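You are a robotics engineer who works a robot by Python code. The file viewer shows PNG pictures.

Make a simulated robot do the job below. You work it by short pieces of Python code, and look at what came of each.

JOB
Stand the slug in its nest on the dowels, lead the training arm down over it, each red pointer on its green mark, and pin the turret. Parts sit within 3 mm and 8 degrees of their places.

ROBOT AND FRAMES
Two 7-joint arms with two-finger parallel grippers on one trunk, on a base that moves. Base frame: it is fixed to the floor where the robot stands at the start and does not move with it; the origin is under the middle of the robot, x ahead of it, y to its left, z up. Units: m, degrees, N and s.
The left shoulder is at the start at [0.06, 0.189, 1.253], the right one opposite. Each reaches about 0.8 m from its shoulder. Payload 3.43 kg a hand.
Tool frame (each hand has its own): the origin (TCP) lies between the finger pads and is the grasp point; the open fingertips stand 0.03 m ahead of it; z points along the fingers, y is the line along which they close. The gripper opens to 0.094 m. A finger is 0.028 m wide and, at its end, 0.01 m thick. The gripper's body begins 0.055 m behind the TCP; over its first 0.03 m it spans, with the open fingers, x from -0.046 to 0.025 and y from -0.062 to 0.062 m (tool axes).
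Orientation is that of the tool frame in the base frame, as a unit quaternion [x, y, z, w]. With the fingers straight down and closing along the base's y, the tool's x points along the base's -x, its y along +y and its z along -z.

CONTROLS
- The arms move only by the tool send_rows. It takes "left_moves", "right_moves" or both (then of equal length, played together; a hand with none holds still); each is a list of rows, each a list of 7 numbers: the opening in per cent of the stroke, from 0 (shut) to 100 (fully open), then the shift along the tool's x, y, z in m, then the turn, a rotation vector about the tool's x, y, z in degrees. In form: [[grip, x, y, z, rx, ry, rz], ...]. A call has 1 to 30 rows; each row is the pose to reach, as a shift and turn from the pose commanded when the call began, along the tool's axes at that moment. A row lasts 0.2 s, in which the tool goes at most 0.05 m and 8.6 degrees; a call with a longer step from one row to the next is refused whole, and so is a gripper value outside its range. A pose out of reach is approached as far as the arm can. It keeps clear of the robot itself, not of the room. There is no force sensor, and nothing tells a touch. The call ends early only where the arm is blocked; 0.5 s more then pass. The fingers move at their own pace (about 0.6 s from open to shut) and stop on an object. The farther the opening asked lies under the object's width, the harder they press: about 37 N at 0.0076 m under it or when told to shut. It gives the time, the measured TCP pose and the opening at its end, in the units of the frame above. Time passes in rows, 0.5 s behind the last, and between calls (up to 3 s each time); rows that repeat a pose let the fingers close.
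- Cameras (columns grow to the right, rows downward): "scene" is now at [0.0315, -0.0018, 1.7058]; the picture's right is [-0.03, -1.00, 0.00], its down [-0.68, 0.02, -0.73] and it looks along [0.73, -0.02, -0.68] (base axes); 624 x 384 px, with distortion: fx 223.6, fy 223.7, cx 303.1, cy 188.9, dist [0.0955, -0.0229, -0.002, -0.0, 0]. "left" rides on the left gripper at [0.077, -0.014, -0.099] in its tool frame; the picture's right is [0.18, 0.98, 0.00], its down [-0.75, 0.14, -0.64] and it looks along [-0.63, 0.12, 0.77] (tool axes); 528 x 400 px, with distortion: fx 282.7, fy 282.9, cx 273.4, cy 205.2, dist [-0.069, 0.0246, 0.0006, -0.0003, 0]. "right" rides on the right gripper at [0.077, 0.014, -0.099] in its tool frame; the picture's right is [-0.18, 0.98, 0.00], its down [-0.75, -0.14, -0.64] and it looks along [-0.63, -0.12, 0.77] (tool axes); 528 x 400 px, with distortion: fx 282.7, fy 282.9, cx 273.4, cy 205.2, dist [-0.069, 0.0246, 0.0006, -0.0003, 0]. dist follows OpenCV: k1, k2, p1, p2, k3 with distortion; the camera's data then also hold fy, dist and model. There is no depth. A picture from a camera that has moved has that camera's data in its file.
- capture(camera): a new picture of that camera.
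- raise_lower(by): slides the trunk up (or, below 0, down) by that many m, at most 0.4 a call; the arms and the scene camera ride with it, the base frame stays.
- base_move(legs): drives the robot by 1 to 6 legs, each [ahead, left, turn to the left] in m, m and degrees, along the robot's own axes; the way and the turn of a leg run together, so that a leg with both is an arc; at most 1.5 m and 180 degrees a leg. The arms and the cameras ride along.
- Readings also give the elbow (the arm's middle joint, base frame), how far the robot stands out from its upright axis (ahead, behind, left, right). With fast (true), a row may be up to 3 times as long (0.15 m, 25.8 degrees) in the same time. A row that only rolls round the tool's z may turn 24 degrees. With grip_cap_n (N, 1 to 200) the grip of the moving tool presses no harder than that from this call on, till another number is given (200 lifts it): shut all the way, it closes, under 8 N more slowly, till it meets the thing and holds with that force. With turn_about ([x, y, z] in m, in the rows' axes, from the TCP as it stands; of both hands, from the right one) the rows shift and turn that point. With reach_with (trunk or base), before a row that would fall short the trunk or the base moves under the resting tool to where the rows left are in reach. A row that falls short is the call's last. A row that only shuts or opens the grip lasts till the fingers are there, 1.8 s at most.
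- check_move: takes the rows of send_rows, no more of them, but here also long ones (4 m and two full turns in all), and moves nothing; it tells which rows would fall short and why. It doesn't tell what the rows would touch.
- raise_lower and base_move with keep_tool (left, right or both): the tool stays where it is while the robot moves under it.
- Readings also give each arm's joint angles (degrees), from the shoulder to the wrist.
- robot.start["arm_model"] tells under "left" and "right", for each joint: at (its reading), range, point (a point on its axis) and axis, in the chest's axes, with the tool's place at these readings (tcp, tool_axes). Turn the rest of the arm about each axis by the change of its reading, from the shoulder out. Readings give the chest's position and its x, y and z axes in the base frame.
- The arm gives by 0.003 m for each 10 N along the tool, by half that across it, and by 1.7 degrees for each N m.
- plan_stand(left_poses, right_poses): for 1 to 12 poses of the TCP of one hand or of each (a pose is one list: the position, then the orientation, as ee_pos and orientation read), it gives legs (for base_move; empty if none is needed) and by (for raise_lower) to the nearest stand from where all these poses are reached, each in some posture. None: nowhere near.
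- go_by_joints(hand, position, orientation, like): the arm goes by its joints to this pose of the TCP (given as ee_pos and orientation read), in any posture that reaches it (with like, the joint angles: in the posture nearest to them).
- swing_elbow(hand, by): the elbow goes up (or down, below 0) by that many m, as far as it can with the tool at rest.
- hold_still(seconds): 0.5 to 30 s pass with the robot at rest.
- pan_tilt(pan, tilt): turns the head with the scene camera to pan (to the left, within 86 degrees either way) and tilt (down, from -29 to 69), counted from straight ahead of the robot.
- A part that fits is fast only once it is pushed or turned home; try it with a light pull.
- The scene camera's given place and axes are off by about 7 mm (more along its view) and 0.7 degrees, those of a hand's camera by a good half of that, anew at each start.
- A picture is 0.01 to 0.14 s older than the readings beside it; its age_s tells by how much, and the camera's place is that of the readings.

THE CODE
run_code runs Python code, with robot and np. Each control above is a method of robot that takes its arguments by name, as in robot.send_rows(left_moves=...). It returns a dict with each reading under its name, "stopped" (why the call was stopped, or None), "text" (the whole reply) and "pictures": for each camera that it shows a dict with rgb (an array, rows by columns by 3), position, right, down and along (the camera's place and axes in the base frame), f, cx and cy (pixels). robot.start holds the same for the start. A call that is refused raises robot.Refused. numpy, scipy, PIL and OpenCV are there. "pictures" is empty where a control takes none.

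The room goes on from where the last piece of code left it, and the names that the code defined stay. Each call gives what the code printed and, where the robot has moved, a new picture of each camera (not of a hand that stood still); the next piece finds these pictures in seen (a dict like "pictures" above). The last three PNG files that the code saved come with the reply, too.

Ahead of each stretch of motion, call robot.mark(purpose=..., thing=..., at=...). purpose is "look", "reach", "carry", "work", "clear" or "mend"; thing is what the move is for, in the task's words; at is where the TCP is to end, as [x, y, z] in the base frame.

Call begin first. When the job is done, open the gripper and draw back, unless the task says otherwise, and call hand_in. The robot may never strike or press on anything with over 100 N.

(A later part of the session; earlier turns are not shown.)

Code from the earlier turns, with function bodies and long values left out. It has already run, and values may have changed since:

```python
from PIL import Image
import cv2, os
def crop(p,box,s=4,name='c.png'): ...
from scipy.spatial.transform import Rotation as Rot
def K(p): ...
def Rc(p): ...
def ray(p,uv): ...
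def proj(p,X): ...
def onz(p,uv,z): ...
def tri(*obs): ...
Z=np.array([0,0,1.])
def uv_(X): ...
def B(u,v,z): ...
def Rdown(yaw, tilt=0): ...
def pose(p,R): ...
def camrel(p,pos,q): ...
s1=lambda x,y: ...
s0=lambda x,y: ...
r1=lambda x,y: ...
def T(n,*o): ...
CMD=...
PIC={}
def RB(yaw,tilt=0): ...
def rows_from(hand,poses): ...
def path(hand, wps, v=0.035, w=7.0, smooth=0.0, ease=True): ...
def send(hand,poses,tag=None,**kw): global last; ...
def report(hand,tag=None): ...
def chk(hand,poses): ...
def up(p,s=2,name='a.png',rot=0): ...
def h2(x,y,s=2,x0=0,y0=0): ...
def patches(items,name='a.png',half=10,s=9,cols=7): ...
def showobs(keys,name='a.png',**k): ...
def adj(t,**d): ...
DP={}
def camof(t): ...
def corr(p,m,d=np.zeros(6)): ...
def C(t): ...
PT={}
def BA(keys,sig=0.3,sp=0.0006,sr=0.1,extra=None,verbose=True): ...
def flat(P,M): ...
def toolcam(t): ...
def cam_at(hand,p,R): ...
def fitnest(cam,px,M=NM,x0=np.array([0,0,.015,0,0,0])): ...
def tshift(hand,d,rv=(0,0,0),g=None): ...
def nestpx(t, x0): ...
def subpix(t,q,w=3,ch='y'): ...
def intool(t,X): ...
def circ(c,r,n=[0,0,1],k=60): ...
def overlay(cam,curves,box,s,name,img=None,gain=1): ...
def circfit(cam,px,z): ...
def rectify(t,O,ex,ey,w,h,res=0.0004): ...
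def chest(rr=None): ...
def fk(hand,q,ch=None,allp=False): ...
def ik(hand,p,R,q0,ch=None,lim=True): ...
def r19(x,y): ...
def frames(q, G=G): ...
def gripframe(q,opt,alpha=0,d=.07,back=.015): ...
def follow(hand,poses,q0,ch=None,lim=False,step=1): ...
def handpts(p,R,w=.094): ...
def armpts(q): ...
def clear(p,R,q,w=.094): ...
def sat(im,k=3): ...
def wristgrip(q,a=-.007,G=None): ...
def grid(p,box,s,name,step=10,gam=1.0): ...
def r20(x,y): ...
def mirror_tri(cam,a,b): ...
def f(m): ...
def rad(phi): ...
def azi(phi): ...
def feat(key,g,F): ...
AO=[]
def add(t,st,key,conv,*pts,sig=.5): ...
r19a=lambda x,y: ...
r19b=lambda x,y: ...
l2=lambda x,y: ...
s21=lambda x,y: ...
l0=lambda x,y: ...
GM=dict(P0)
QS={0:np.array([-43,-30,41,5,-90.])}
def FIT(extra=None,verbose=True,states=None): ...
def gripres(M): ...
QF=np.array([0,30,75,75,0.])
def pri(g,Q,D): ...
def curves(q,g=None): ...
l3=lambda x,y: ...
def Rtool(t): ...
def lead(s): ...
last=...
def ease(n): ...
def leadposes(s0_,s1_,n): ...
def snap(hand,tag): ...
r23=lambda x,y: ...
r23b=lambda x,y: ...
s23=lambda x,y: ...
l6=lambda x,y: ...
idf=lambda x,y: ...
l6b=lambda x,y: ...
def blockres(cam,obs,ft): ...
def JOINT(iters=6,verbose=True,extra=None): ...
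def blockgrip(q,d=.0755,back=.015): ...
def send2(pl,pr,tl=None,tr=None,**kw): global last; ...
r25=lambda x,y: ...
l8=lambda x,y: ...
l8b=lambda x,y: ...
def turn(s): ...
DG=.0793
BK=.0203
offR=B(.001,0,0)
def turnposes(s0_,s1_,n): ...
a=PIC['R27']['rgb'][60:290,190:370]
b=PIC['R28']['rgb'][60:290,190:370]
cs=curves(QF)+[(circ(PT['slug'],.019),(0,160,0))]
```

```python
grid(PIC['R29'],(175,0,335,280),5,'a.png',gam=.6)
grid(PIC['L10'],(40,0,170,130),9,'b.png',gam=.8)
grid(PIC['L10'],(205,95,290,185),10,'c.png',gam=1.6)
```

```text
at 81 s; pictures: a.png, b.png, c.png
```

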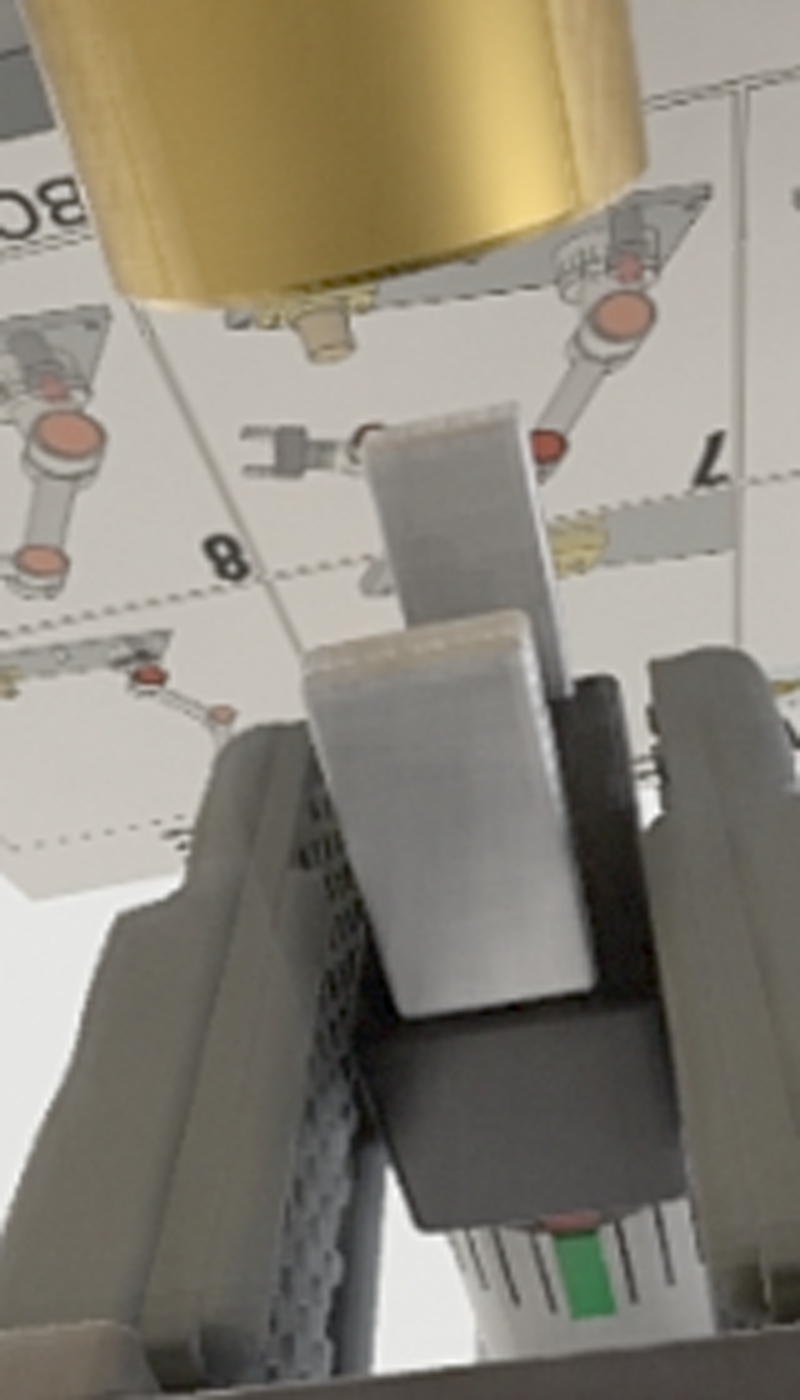

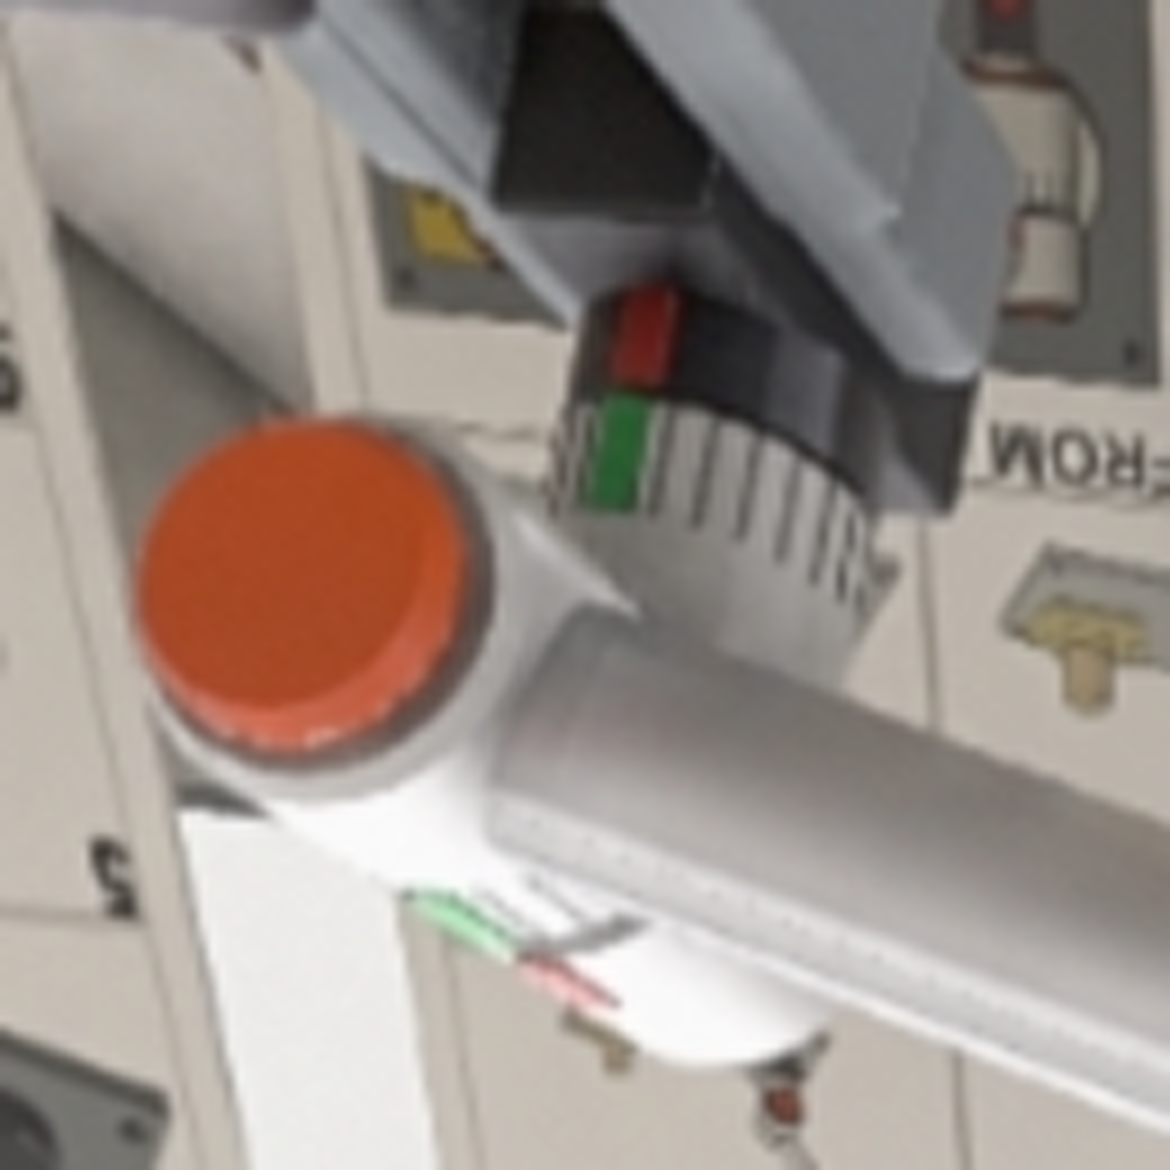

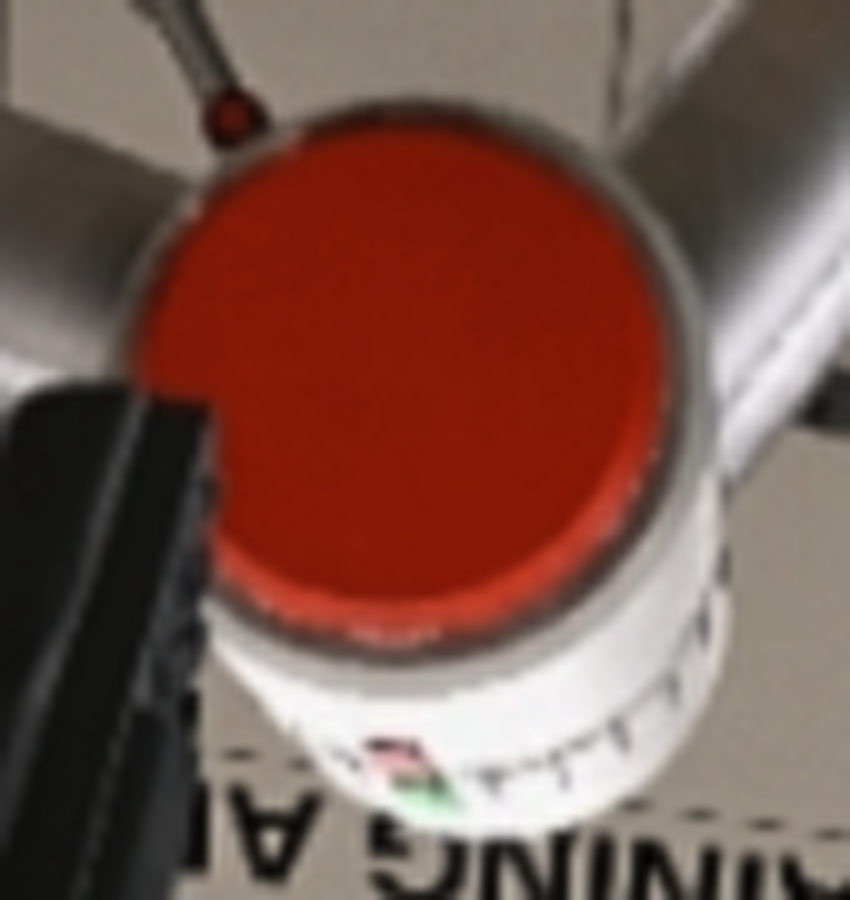

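```python
feat0=feat
def feat(key,g,F):
    if key[0]=='slugc': return 'cyl',PT['slug'],Z,.02
    if key[0]=='slugr': return 'circ',PT['slug']-.0012*Z,Z,.02
    return feat0(key,g,F)
r29=lambda x,y:h2(x,y,5,175,0);l10=lambda x,y:h2(x,y,9,40,0);l10c=lambda x,y:h2(x,y,10,205,95)
QS[3]=QF.copy()
def track(t0,t1,uv,h=8):
    g0=cv2.cvtColor(PIC[t0]['rgb'],cv2.COLOR_RGB2GRAY);g1=cv2.cvtColor(PIC[t1]['rgb'],cv2.COLOR_RGB2GRAY)
    q,st,_=cv2.calcOpticalFlowPyrLK(g0,g1,np.array([[uv]],np.float32),None,winSize=(2*h+1,2*h+1),maxLevel=1);return q[0,0].astype(float)
sh=track('L8','L10',(357,30),18)-[357,30];print('shoulder shift',sh,'card shift',track('L8','L10',(230,85),12)-[230,85],'elbow',track('L8','L10',(256,122),18)-[256,122])
for a in list(AO):
    if a[0]=='L8' and a[2][0] in('tick1','hous'): AO.append(('L10',3,a[2],tuple(np.array(a[3])+sh),a[4]))
add('L10',3,('red1',),idf,tuple(track('L8','L10',l8(416,532),4)))
add('L10',3,('cap',3,'n'),l10,(284,567));add('L10',3,('cap',2,'n'),l10c,(390,362))
add('L10',3,('red2',),l10c,(397,760),sig=.8);add('L10',3,('red5',),l10,(644,337),sig=.7)
for i,q in enumerate([(619,455),(664,450),(708,470),(752,484),(795,508),(828,533)]): add('L10',3,('tick5',-i),l10,q,sig=.7 if i==0 else .5)
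add('L10',3,('fore',),l10,(870,703),(1160,825),(850,1008),(1160,1150),sig=.7)
add('L10',3,('hous',3),l10,(290,825),(640,1040),sig=.7)
for k,q in {(-1,-1,0):(493,208),(-1,1,0):(706,214),(1,1,0):(952,517),(1,1,1):(980,370)}.items(): add('L10',3,('blk',*k),l10,q,sig=.9)
add('R29',3,('slugc',),r29,(27,30),(108,275),(627,15),(647,150))
add('R29',3,('slugr',),r29,(220,300),(380,270),(540,222),sig=1)
add('R29',3,('tip',-1),r29,(415,644),sig=1);add('R29',3,('tip',1),r29,(440,424),sig=1)
for k,q in {(-1,-1,0):(415,1233),(1,1,1):(617,673)}.items(): add('R29',3,('blk',*k),r29,q,sig=.9)
for i,q in ((0,(584,1274)),(1,(544,1273)),(2,(506,1268)),(-1,(626,1262)),(-2,(662,1243))): add('R29',3,('tick5',i),r29,q,sig=.7 if i==0 else .5)
add('R29',3,('tip',-1),r29,(415,644),sig=3)
JOINT()
F=frames(QS[3],GM);Ff=frames(QF,GM)
for n,f in(('wrist',lambda F:F[4][0]),('tips',lambda F:F[4][0]+F[4][1].apply([0,0,.114])),('elbow',lambda F:F[2][0])): print(n,np.round(uv_(f(F)-f(Ff))*1000,1))
print('tips - slug',uv_(F[4][0]+F[4][1].apply([0,0,.114])-PT['slug'])*1000)
```

```text
shoulder shift [0.4303 0.3958] card shift [0.268  0.1945] elbow [0.3685 0.1284]
cost 1408 it 5 step 1.73
  big L10 ('cap', 3, 'n') 5.6
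  big L10 ('tick5', 0) 10.1
  big L10 ('tick5', 0) 3.1
  big L10 ('tick5', -1) -3.8
  big L10 ('tick5', -1) 4.5
  big L10 ('tick5', -2) -19.4
  big L10 ('tick5', -3) -32.5
  big L10 ('tick5', -4) -42.8
  big L10 ('tick5', -4) -3.8
  big L10 ('tick5', -5) -48.3
  big L10 ('tick5', -5) -5.6
  big L10 ('fore',) 3.9
  big L10 ('blk', -1, -1, 0) 19.7
  big L10 ('blk', -1, 1, 0) -23.4
  big L10 ('blk', -1, 1, 0) 3.2
  big L10 ('blk', 1, 1, 0) 2.8
  big L10 ('blk', 1, 1, 1) 3.5
  big L3 ('tip', 1) -4.2
  big L3 ('tip', -1) -3.3
  big R29 ('slugc',) -5.1
  big R29 ('slugc',) -5.8
  big R29 ('slugc',) 3.7
  big R29 ('tip', 1) 47.2
  big R29 ('blk', -1, -1, 0) 35.8
  big R29 ('blk', 1, 1, 1) -6.5
  big R29 ('blk', 1, 1, 1) 2.9
  big R29 ('tick5', 0) 3.3
  big R29 ('tick5', 1) 36.6
  big R29 ('tick5', 1) -3.5
  big R29 ('tick5', 2) 66.5
  big R29 ('tick5', 2) -6.4
  big R29 ('tick5', -1) -28.1
  big R29 ('tick5', -2) -57.0
  big R29 ('tick5', -2) 4.4
state 0 [-44.85 -30.26  45.3    0.13 -90.14] [0.26 0.23 0.38 0.3  0.44]
state 1 [ -0.    28.64  75.2    0.71 -89.51] [0.18 0.22 0.33 0.5  0.75]
state 2 [  0.08  29.6   75.39   0.23 -90.16] [0.17 0.17 0.26 0.34 0.42]
state 3 [  0.8   30.05  75.24  80.5  -26.97] [0.21 0.18 0.25 0.43 0.91]
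u0 819.8(0.6), v0 123.6(0.4), yaw0 1.1(0.1), zs 955.5(0.6), L1 170.2(0.3), L2 159.4(0.4), off 35.6(0.4), rb 41.9(0.3), zt 885.5(0.7), gz 44.9(0.5), rt 64.1(0.5), ztab 903.7(0.8), zpost 893.8(0.8), zr 899.9(1.2), r1 30.0(0.1), s1 19.0(0.5), t1 9.4(0.4), g1 0.1(0.3), c1n -33.3(1.2), c1f 59.8(0.8), ru 16.1(0.2), au 38.1(0.4), r2 25.2(0.2), s2 18.5(0.5), t2 26.8(0.7), c2n -22.4(0.8), c2f 60.6(0.9), rf 13.7(0.1), af -0.2(0.4), ph2 -28.2(1.5), r3 20.2(0.1), s3 17.4(0.5), t3 8.9(0.4), c3n -23.3(0.6), c3f 58.4(0.9), ph3 -29.3(0.5), r4 16.5(0.1), h4 45.0(0.2), t4 37.6(0.2), g5 -2.2(0.5), bx 28.5(0.2), by 12.1(0.1), bz0 59.1(0.3), bz1 82.5(0.3), fx 25.0(0.4), fz 113.1(0.4), pr1 -30.5(0.7), pr2 -104.6(1.5), pr5 -15.7(8.4), k1 28.2(0.6), k2 9.7(1.5), k5 54.5(1.1)
L1 [ 0.5 -0.7 -0.6] [-0.03 -0.03 -0.01] | L10 [-0.8 -0.6  1.5] [-0.03 -0.11 -0.13] | L2 [1.  0.1 0.2] [0.02 0.02 0.05] | L3 [-0.5 -1.3  1.5] [0.01 0.05 0.02] | L6 [ 0.1 -0.4  0.1] [ 0.03 -0.02 -0.  ] | L8 [ 0.4 -0.5  1. ] [-0.09 -0.09 -0.04] | R0 [ 0.3 -0.3  0.4] [-0.01 -0.08 -0.03] | R1 [ 0.7 -0.9 -0.2] [-0.07 -0.09  0.  ] | R11 [0.2 0.5 0.2] [ 0.02  0.   -0.03] | R16 [-0.2 -0.3  0. ] [-0.01  0.05  0.01] | R19 [-0.1 -0.2 -0.8] [-0.06  0.05 -0.04] | R2 [-0.4 -0.   0.4] [-0.    0.04 -0.01] | R20 [ 0.   0.6 -0.1] [ 0.01 -0.03 -0.04] | R23 [0.1 0.1 0.2] [0.02 0.02 0.01] | R25 [-1.  -1.6 -0.3] [-0.01  0.01  0.01] | R29 [-0.7  3.  -2.8] [-0.2   0.03  0.03] | R3 [-0.5 -0.2 -0.6] [-0.03 -0.08  0.03] | R4 [-0.9 -0.6  0.4] [-0.02 -0.01  0.  ] | R6 [-0.  -0.7 -0.7] [-0.04  0.    0.03] | R7 [-0.4  0.3 -0.3] [-0.    0.03  0.02] | S0 [ 0. -0.  0.] [ 0.05 -0.01 -0.1 ] | S1 [ 0.1  0.  -0.1] [-0.   -0.01  0.01] | S21 [-0.1  0.  -0. ] [-0.02 -0.05  0.05] | S23 [ 0.1 -0.2 -0. ] [-0.01 -0.02  0.02] | 
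[ 0.0797 -0.0132 -0.098 ] [ 0.0727  0.0121 -0.0946] [array([0.0125, 0.0017, 0.031 ]), array([-0.0134,  0.0011,  0.0288])] misc [-0.1  0.1 -0.6  0.3  0.5 -0.2 -0.4  0.4 -0.9 -0.2 -0.4 -0.5 -0.8  2.2
 -0.6 -1.1]
{'lbF': array([ 0.8106, -0.1572,  0.8638]), 'dL': array([ 0.86  , -0.078 ,  0.8817]), 'dR': array([ 0.8609, -0.1505,  0.8818]), 'slug': array([ 0.8604, -0.1131,  0.9251])}
wrist [ 3.3  0.7 -0.9]
tips [ 2.9 12.2 -0.3]
elbow [ 1.2 -0.1 -0.1]
tips - slug [ 2.521  10.5504 22.2492]
at 81 s; pictures: none, as the robot has not moved
```

```python
def flip(a):
    t,s_,k,uv,sg=a
    if s_==3 and k[0]=='tick5': k=('tick5',-k[1])
    if s_==3 and k[0]=='blk': k=('blk',k[1],-k[2],k[3])
    return (t,s_,k,uv,sg)
AO[:]=[flip(a) for a in AO];QS[3]=QF.copy();DP['R29']=np.zeros(6)
JOINT();JOINT(verbose=False)
def resid(s_):
    F=frames(QS[s_],GM);Ff=frames(QF,GM)
    for n,f in(('wrist',lambda F:F[4][0]),('tips',lambda F:F[4][0]+F[4][1].apply([0,0,.114])),('elbow',lambda F:F[2][0])): print(n,np.round(uv_(f(F)-f(Ff))*1000,1))
    print('tips - slug',uv_(F[4][0]+F[4][1].apply([0,0,.114])-PT['slug'])*1000)
resid(3)
```

```text
cost 298 it 3 step 0.02
  big L10 ('fore',) 3.2
  big L10 ('blk', 1, -1, 1) -2.8
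  big L3 ('tip', 1) -3.6
  big R29 ('slugc',) -3.9
  big R29 ('slugr',) 3.0
  big R29 ('slugr',) 2.8
state 0 [-44.97 -30.05  45.1   -0.01 -89.81] [0.26 0.23 0.37 0.29 0.44]
state 1 [ -0.07  29.    74.59   0.77 -89.5 ] [0.18 0.21 0.32 0.5  0.75]
state 2 [  0.08  29.71  75.3    0.35 -89.91] [0.17 0.16 0.25 0.34 0.42]
state 3 [ 0.22 29.88 75.53 73.92 -0.11] [0.2  0.16 0.22 0.3  0.47]
u0 820.1(0.5), v0 125.0(0.4), yaw0 1.1(0.1), zs 954.8(0.5), L1 170.3(0.3), L2 159.5(0.3), off 35.9(0.4), rb 42.0(0.3), zt 884.7(0.7), gz 44.9(0.5), rt 64.2(0.5), ztab 902.8(0.8), zpost 893.0(0.8), zr 899.2(1.2), r1 30.1(0.1), s1 19.2(0.5), t1 9.4(0.4), g1 -0.1(0.3), c1n -33.5(1.2), c1f 60.1(0.8), ru 16.1(0.2), au 38.3(0.4), r2 25.1(0.2), s2 18.7(0.5), t2 27.0(0.7), c2n -22.7(0.8), c2f 60.8(0.9), rf 13.7(0.1), af 0.0(0.4), ph2 -29.5(1.5), r3 20.2(0.1), s3 17.8(0.5), t3 9.2(0.4), c3n -22.4(0.5), c3f 58.9(0.9), ph3 -29.5(0.5), r4 17.2(0.1), h4 45.1(0.2), t4 37.8(0.2), g5 -0.6(0.4), bx 28.3(0.2), by 12.4(0.1), bz0 58.8(0.2), bz1 82.4(0.3), fx 25.5(0.4), fz 113.5(0.4), pr1 -30.7(0.7), pr2 -104.9(1.5), pr5 -1.5(2.3), k1 28.2(0.6), k2 9.2(1.5), k5 51.7(0.7)
L1 [ 0.1  0.  -0.2] [-0.04 -0.02  0.02] | L10 [0.5 0.  0.6] [ 0.03 -0.03 -0.04] | L2 [0.8 0.3 0.2] [-0.01 -0.    0.06] | L3 [-0.4 -0.8  1.3] [0.01 0.04 0.02] | L6 [-0.1  0.3 -0.5] [0.01 0.04 0.  ] | L8 [0.3 0.3 0.7] [-0.05 -0.06 -0.01] | R0 [0.3 0.  0.3] [ 0.01 -0.07  0.01] | R1 [ 0.5 -0.5 -0. ] [-0.05 -0.08  0.02] | R11 [0.5 0.6 0.1] [ 0.03 -0.01 -0.03] | R16 [ 0.  -0.2 -0. ] [-0.    0.04  0.01] | R19 [-0.3 -0.  -0.8] [-0.06  0.03 -0.03] | R2 [-0.5  0.2  0.4] [0.03 0.05 0.  ] | R20 [-0.2  0.2 -0.2] [ 0.02 -0.01 -0.01] | R23 [ 0.3  0.4 -0. ] [ 0.   -0.02  0.03] | R25 [-0.8 -1.4 -0.3] [-0.03 -0.01 -0.  ] | R29 [-1.5  2.1 -2.2] [-0.04  0.05  0.06] |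 R3 [-0.5 -0.  -0.7] [-0.03 -0.08  0.04] | R4 [-0.8 -0.4  0.3] [-0.01 -0.01  0.01] | R6 [ 0.1 -0.5 -0.8] [-0.03 -0.    0.03] | R7 [-0.3  0.4 -0.3] [-0.    0.03  0.03] | S0 [-0.  -0.   0.1] [ 0.04 -0.   -0.09] | S1 [ 0.1 -0.   0. ] [-0.01 -0.03  0.  ] | S21 [-0.1 -0.   0.3] [-0.   -0.04  0.05] | S23 [ 0.1 -0.1 -0.6] [-0.   -0.03  0.02] | 
[ 0.0794 -0.0132 -0.0977] [ 0.0723  0.0121 -0.0941] [array([0.0126, 0.0015, 0.0307]), array([-0.013 ,  0.0008,  0.0284])] misc [ 0.   0.1 -0.6  0.3  0.5 -0.3 -0.4  0.5 -0.7 -0.2  0.1  0.  -0.8  2.1
 -0.6 -1. ]
{'lbF': array([ 0.8109, -0.1568,  0.863 ]), 'dL': array([ 0.8604, -0.0775,  0.8809]), 'dR': array([ 0.8613, -0.1501,  0.881 ]), 'slug': array([ 0.8608, -0.1127,  0.9244])}
cost 304 it 2 step 0.02
  big L10 ('fore',) 3.1
  big L10 ('blk', 1, -1, 1) -2.8
  big L3 ('tip', 1) -3.6
state 0 [-44.97 -29.99  45.03  -0.01 -89.79] [0.26 0.23 0.37 0.29 0.44]
state 1 [ -0.09  29.04  74.53   0.82 -89.49] [0.18 0.21 0.32 0.5  0.75]
state 2 [  0.07  29.74  75.28   0.37 -89.91] [0.17 0.16 0.25 0.34 0.42]
state 3 [ 0.29 29.89 75.61 73.89 -0.08] [0.2  0.16 0.22 0.3  0.47]
wrist [ 1.2  0.9 -1.2]
tips [ 1.2 -0.4 -1.2]
elbow [0.4 0.3 0.2]
tips - slug [ 1.0513 -1.0503 21.4128]
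at 81 s; pictures: none, as the robot has not moved
```

```python
p1,R1_=blockgrip(QS[3],DG,BK);p2,R2_=blockgrip(QF,DG,BK)
dpp=p2-p1;drr=(R2_*R1_.inv()).as_rotvec();print(uv_(dpp)*1000,uv_(np.degrees(drr)))
a=(CMD['right'][0]+1.4*dpp,Rot.from_rotvec(1.2*drr)*CMD['right'][1],0)
send('right',[a],'R30')
snap('left','L11')
def carry_obs(t0,t1,s1_,h=7):
    g0=cv2.cvtColor(PIC[t0]['rgb'],cv2.COLOR_RGB2GRAY);g1=cv2.cvtColor(PIC[t1]['rgb'],cv2.COLOR_RGB2GRAY)
    for a in [a for a in AO if a[0]==t0]:
        hh=16 if a[2][0] in('cap','hous','fore','slugc','slugr') else h
        q,st,_=cv2.calcOpticalFlowPyrLK(g0,g1,np.array([[a[3]]],np.float32),np.array([[a[3]]],np.float32),winSize=(2*hh+1,2*hh+1),maxLevel=1,flags=cv2.OPTFLOW_USE_INITIAL_FLOW)
        AO.append((t1,s1_,a[2],tuple(q[0,0].astype(float)),a[4]));print(a[2],np.round(q[0,0]-a[3],1),end='; ')
    print()
QS[4]=QF.copy();carry_obs('L10','L11',4);carry_obs('R29','R30',4)
```

```text
[-1.2156  0.1236  1.1725] [ 0.6148  0.0129 -0.3678]
R30 right t 81.3 uvz [ 0.8391 -0.1125  0.9816] err mm [ 1.3  0.8 -1.7] rot err [0.35 0.16 0.01] w 0.03 q [-29.5, 46.1, 74.0, 50.1, 29.4, -81.5, -3.7]
('tick1', -3) [-0.1  0.4]; ('tick1', -2) [-0.1  0.2]; ('tick1', -1) [-0.2  0.1]; ('tick1', 0) [-0.4  0.1]; ('tick1', 1) [-0.4  0.5]; ('tick1', 2) [-0.6  0.7]; ('tick1', 3) [-0.4  0.2]; ('tick1', 4) [-0.4  0.1]; ('hous', 1) [ 0.9 -0.3]; ('hous', 1) [0.2 0. ]; ('hous', 1) [0. 0.]; ('hous', 1) [-0.4 -0. ]; ('red1',) [-0.2 -0.4]; ('cap', 3, 'n') [-1.4  0.3]; ('cap', 2, 'n') [  17.6 -166.2]; ('red2',) [-0.4  0.5]; ('red5',) [-0.7  0. ]; ('tick5', 0) [-0.8 -0.1]; ('tick5', 1) [-1.   0.2]; ('tick5', 2) [-1.   0.5]; ('tick5', 3) [-0.8  0.5]; ('tick5', 4) [-0.7  0.4]; ('tick5', 5) [-0.9  0.1]; ('fore',) [-0.7  0.5]; ('fore',) [-0.6  0.3]; ('fore',)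 [-0.5  0.3]; ('fore',) [-0.4  0.4]; ('hous', 3) [-1.   0.1]; ('hous', 3) [-1.   0.6]; ('blk', -1, 1, 0) [-0.5  0.1]; ('blk', -1, -1, 0) [-0.6  0.5]; ('blk', 1, -1, 0) [-0.5  0.1]; ('blk', 1, -1, 1) [-0.4  0.2]; 
('slugc',) [-4.   1.2]; ('slugc',) [-1.   0.3]; ('slugc',) [-4.7 -1.6]; ('slugc',) [-1.9 -1.9]; ('slugr',) [-1.6  0. ]; ('slugr',) [-1.1 -1.4]; ('slugr',) [-4.7 -2.3]; ('tip', -1) [-0.3 -0.2]; ('tip', 1) [-7.1 -1.3]; ('blk', -1, 1, 0) [0.1 0.4]; ('blk', 1, -1, 1) [-0.1 -0.2]; ('tick5', 0) [0.1 0.5]; ('tick5', -1) [0.1 0.7]; ('tick5', -2) [0.1 0.5]; ('tick5', 1) [0.1 0.2]; ('tick5', 2) [0.1 0.4]; ('tip', -1) [-0.3 -0.2];
at 81 s; pictures: scene, right
```

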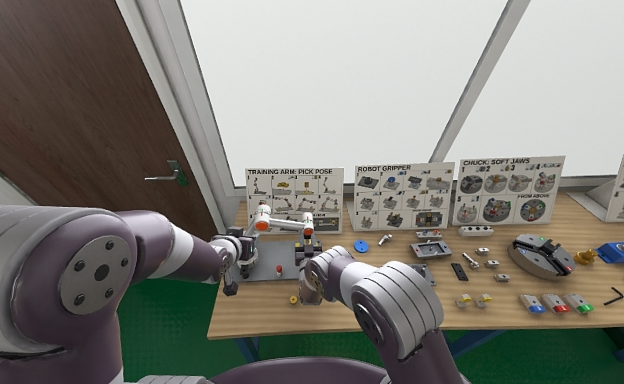

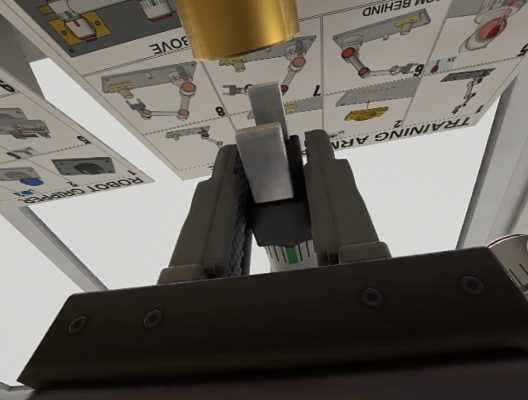

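```python
AO[:]=[a for a in AO if a[0]!='R30' and not(a[0]=='L11' and a[2]==('cap',2,'n'))]
p,R,_=CMD['right']
RP=(B(.66,-.27,1.07),RB(35,62),60)
robot.mark(purpose="clear",thing="training arm",at=[float(x) for x in RP[0]])
pr=path('right',[(p+R.apply([0,0,-.075])+[0,0,.004],R,52),RP],v=.028,smooth=.5)
follow('right',[x[:2] for x in pr],last['right_joint angles'],step=3)
print([round(float(clear(a,b,QF,.05)),3) for a,b,_ in pr])
LM=(B(.715,.04,.995),RB(0,30),45)
pl=path('left',[LM],v=.025)
follow('left',[x[:2] for x in pl],last['left_joint angles'],step=3)
print([round(float(clear(a,b,QF,.045)),3) for a,b,_ in pl])
chk('right',pr)
```

```text
[-30.  51.  61.  65.  30. -87.  -1.] 0.0
   [ -36.   58.   43.   97.   34. -103.   10.] 0.0
   [ -12.   52.   36.  126.   -4. -110.   -4.] 0.0
   [ 23.  39.  29. 140. -47. -85. -23.] 0.0
   [ 34.  31.  26. 141. -61. -70. -18.] 0.0
[0.021, 0.021, 0.03, 0.044, 0.042, 0.048, 0.062, 0.081, 0.104, 0.128, 0.151, 0.159]
   [ -5.  -7.  30. 136.  -5. -25.   3.] 0.0
   [-10.   6.  32. 131.   6. -29.  -1.] 0.0
   [-14.  20.  32. 125.  13. -29.  -1.] 0.0
   [-15.  26.  31. 122.  15. -29.  -1.] 0.0
[0.055, 0.045, 0.042, 0.047, 0.059, 0.062, 0.049, 0.04, 0.039]
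every row is in reach
at 81 s; pictures: scene
```

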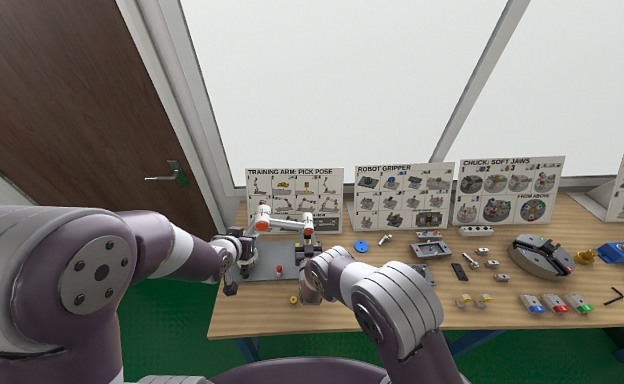

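```python
RP=(B(.715,-.275,1.075),RB(35,60),60)
robot.mark(purpose="clear",thing="training arm",at=[float(x) for x in RP[0]])
send('right',[(p,R,52)])
pr=path('right',[(p+R.apply([0,0,-.075])+[0,0,.004],R,52),RP],v=.026,smooth=.5)
print([round(float(clear(a,b,QF,.05)),3) for a,b,_ in pr],len(pr),len(pl))
pl=[tuple(CMD['left'])]*(len(pr)-len(pl))+pl
robot.mark(purpose="reach",thing="pin",at=[float(x) for x in B(.747,-.005,.915)])
send2(pl,pr,'L12','R31')
up(PIC['L12'],2.5,'a.png',rot=2);up(PIC['R31'],2.5,'b.png',rot=2)
```

```text
None right t 82.1 uvz [ 0.8381 -0.1132  0.9824] err mm [ 0.3  0.1 -0.9] rot err [-0.07  0.06  0.09] w 0.0488 q [-29.7, 46.2, 73.9, 50.1, 29.7, -81.4, -4.1]
[0.021, 0.021, 0.029, 0.041, 0.036, 0.033, 0.04, 0.055, 0.073, 0.095, 0.115, 0.123] 12 9
L12 left t 85.7 uvz [0.7158 0.0399 0.9956] err mm [ 0.8 -0.1  0.6] rot err [ 0.19 -0.26 -0.  ] w 0.0426 q [-14.8, 20.9, 41.0, 115.0, 16.3, -27.2, -2.1]
R31 right t 85.7 uvz [ 0.715  -0.2761  1.0754] err mm [ 0.  -1.1  0.4] rot err [ 0.13  0.11 -0.1 ] w 0.0568 q [27.3, 3.3, 61.8, 108.1, -65.7, -56.9, 7.4]
at 86 s; pictures: scene, right, left, a.png, b.png
```

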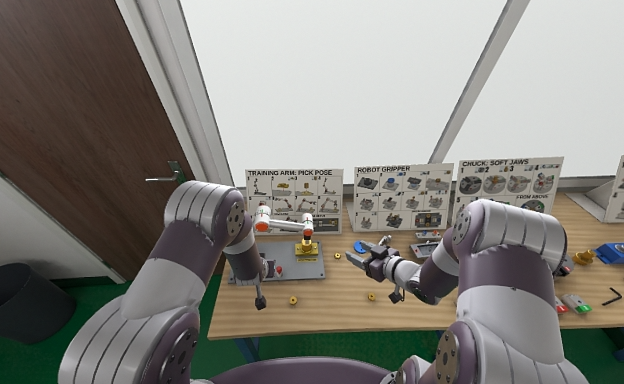

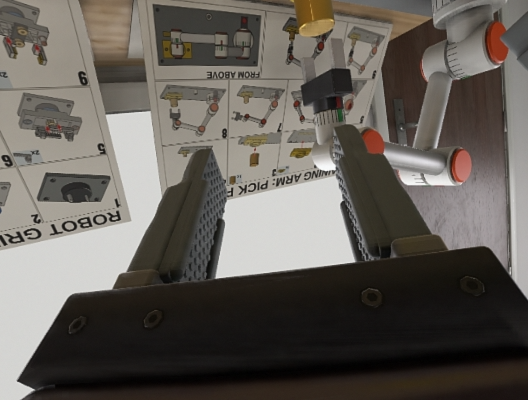

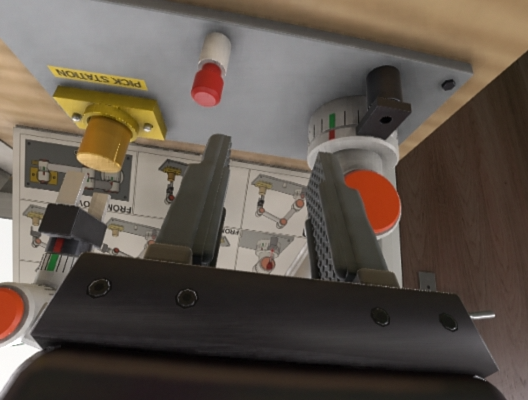

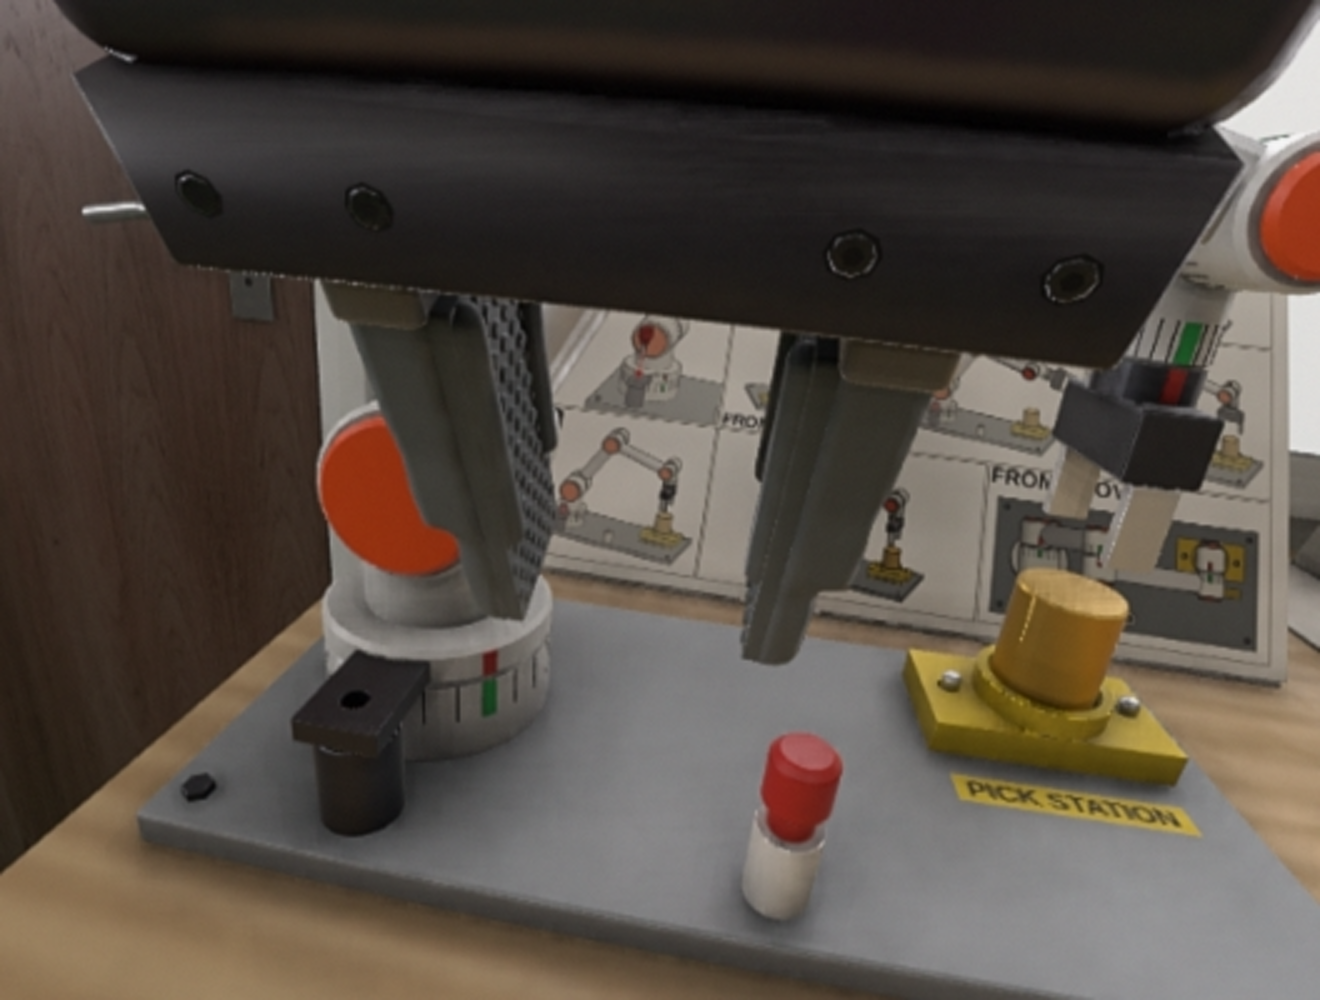

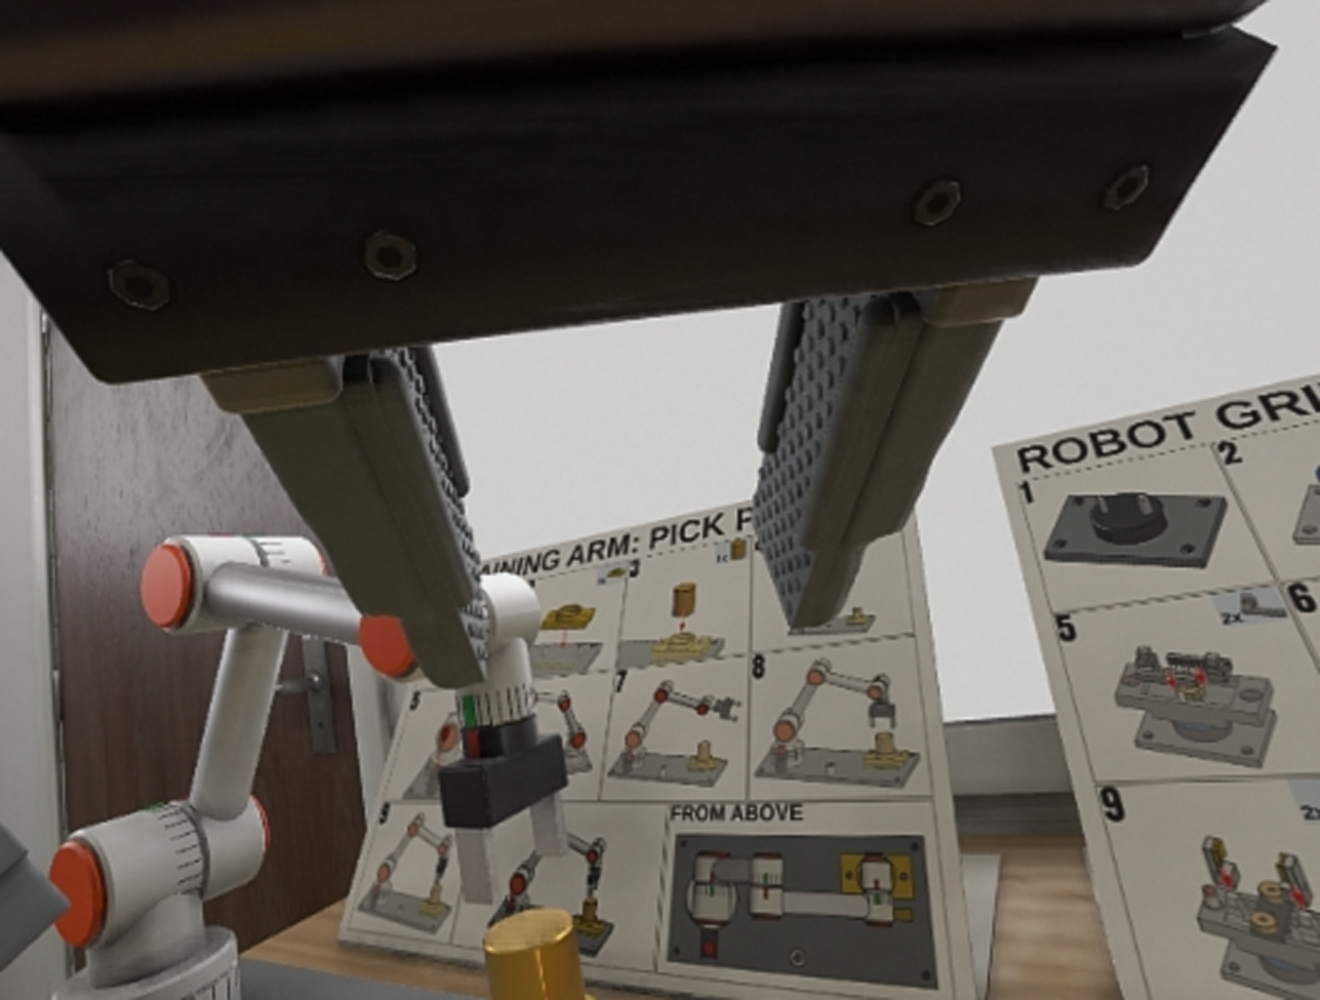

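```python
grid(PIC['L12'],(175,20,250,120),10,'a.png',gam=.8)
grid(PIC['L12'],(300,55,420,175),9,'b.png',gam=.55)
a=cv2.resize(PIC['R28']['rgb'][55:135,440:495],None,fx=10,fy=10,interpolation=cv2.INTER_CUBIC);b=cv2.resize(PIC['R26']['rgb'][125:205,350:405],None,fx=10,fy=10,interpolation=cv2.INTER_CUBIC)
Image.fromarray(np.hstack([a,b])).save('c.png')
```

```text
at 86 s; pictures: a.png, b.png, c.png
```

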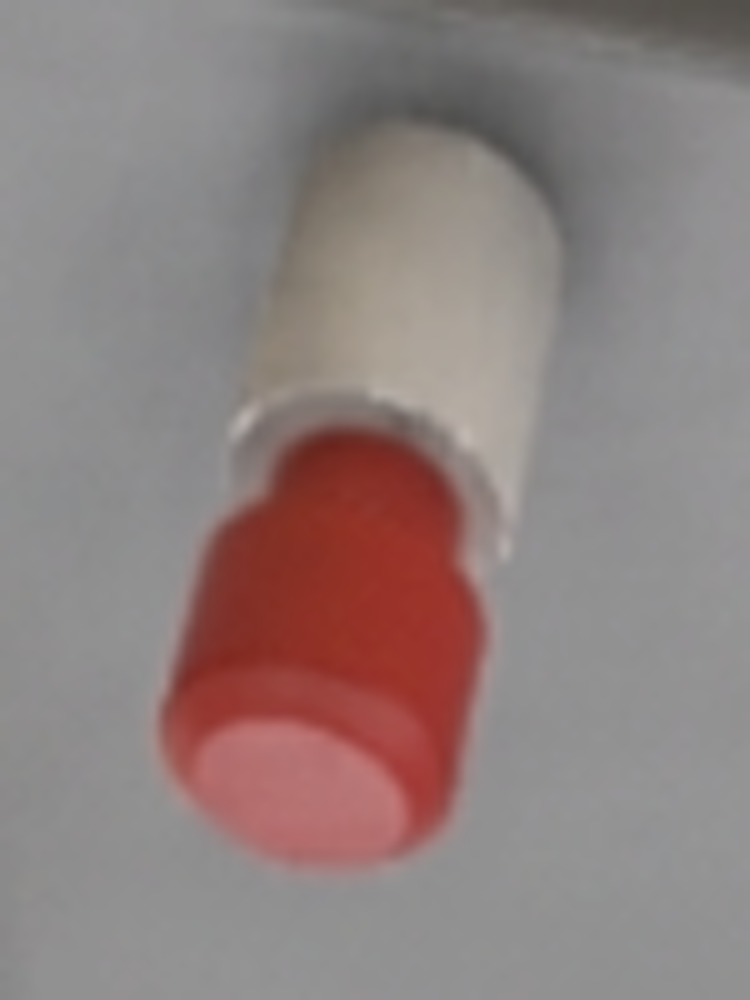

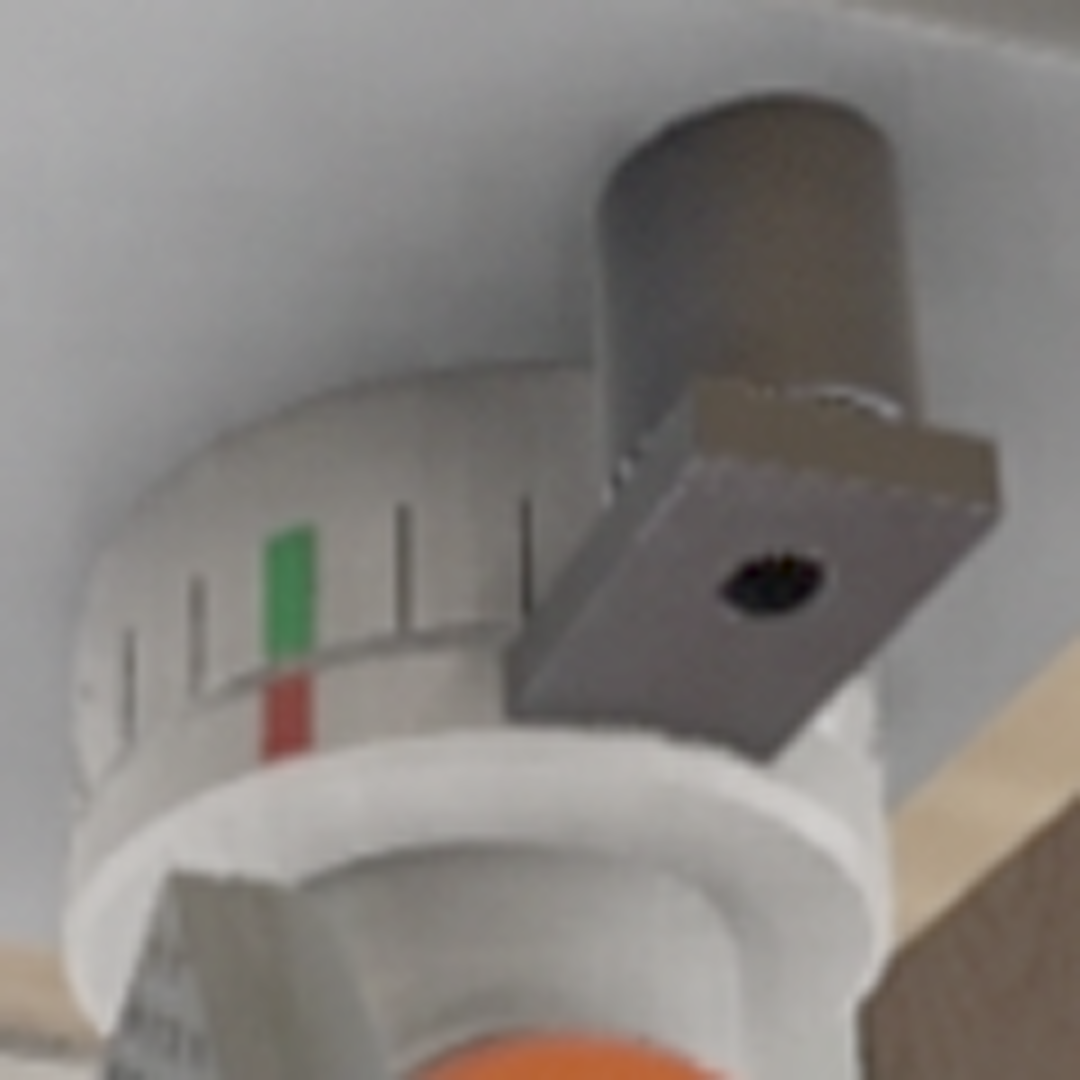

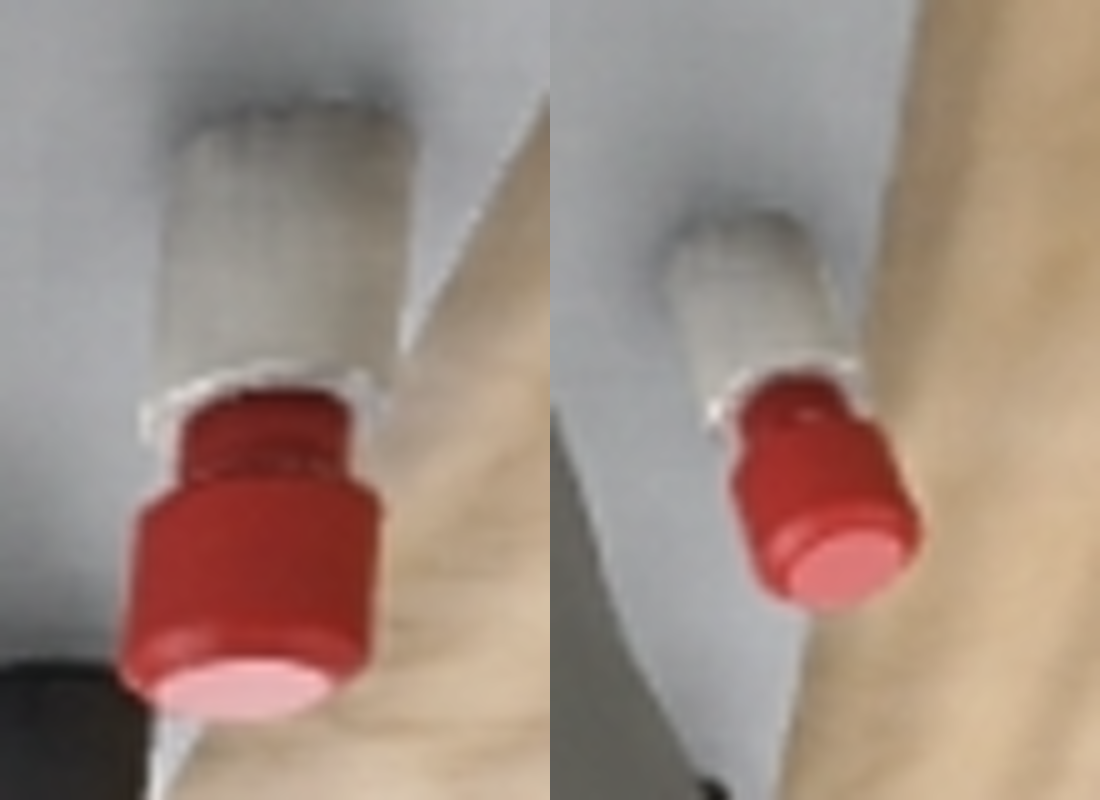

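```python
l12=lambda x,y:h2(x,y,10,175,20);l12b=lambda x,y:h2(x,y,9,300,55)
PT['pin']=B(.756,-.005,.9094);QS[5]=QF.copy()
add('L12',5,('W','pin'),l12,(301,790),sig=.35)
add('R28',0,('W','pin'),lambda x,y:h2(x,y,10,440,55),(243,689),sig=.35)
add('R26',0,('W','pin'),lambda x,y:h2(x,y,10,350,125),(846-550,568),sig=.35)
for t,ns in (('R26',('lbB','lbF')),('L12',('lbF','lbB'))):
    for n in ns: add(t,5,('W',n),idf,subpix(t,proj(C(t),PT[n])[0],2),sig=.4)
for i,q in enumerate([(526,565),(404,568),(289,593),(197,634),(129,688)]): add('L12',5,('tick0',i-2),l12b,q,sig=.6 if i==2 else .4)
add('L12',5,('red0',),l12b,(287,716),sig=.6);add('L12',5,('tab',),l12b,(772,585),sig=.35)
rot=lambda x,y:(527-((x+.5)/2.5-.5),399-((y+.5)/2.5-.5))
add('L12',5,('W','dL'),rot,(951,679),sig=.8);add('L12',5,('W','dR'),rot,(1129,704),sig=.8)
JOINT(verbose=False);print('pin',uv_(PT['pin']),DP['L12'][:3]*1000)
P_=PT['pin'];zb=PT['lbF'][2]
F=frames(QS[5],GM);TAB=feat(('tab',),GM,F)[1];POST=feat(('post',),GM,F)[1];print(uv_(TAB),uv_(POST))
cs=[(circ(P_,.0065),(0,0,255)),(circ(P_-.003*Z,.009),(0,0,255)),(circ(P_-.016*Z,.009),(0,0,255)),(circ(P_-.026*Z,.006),(0,160,0)),(circ(P_-.026*Z,.009),(0,160,0)),(circ(np.r_[P_[:2],zb],.009),(0,160,0))]
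a=overlay(C('L12'),cs,(175,20,250,120),9,'a.png');b=overlay(C('R28'),cs,(440,45,505,145),9,'a.png');Image.fromarray(np.hstack([a,b])).save('a.png')
cs=[(circ(TAB,.0035),(0,0,255)),(circ(POST,.012),(0,160,0)),(circ(np.r_[POST[:2],zb],.012),(0,160,0))]
_=overlay(C('L12'),cs,(340,55,420,150),10,'b.png',gain=1.6)
```

```text
cost 354 it 2 step 0.02
  big L10 ('fore',) 2.9
  big L10 ('blk', 1, -1, 1) -2.7
  big L12 ('W', 'dL') 3.1
  big L12 ('W', 'dR') 3.1
  big L3 ('tip', 1) -3.5
state 0 [-44.93 -30.    45.08  -0.02 -89.82] [0.26 0.23 0.37 0.29 0.43]
state 1 [ -0.07  29.08  74.46   0.82 -89.52] [0.18 0.21 0.31 0.5  0.75]
state 2 [  0.09  29.75  75.3    0.34 -89.92] [0.17 0.16 0.25 0.33 0.42]
state 3 [ 0.36 29.91 75.65 73.81 -0.08] [0.2  0.16 0.22 0.3  0.47]
state 4 [ 0.25 29.8  75.67 74.23  1.03] [0.31 0.31 0.34 0.64 0.99]
state 5 [-0.06 30.   75.   75.    0.  ] [ 0.37 30.   30.   30.   30.  ]
pin [ 0.7558 -0.0061  0.913 ] [-0.0377  0.2233  0.5762]
[0.7557 0.1242 0.9024] [0.7557 0.1241 0.8928]
at 86 s; pictures: a.png, b.png
```

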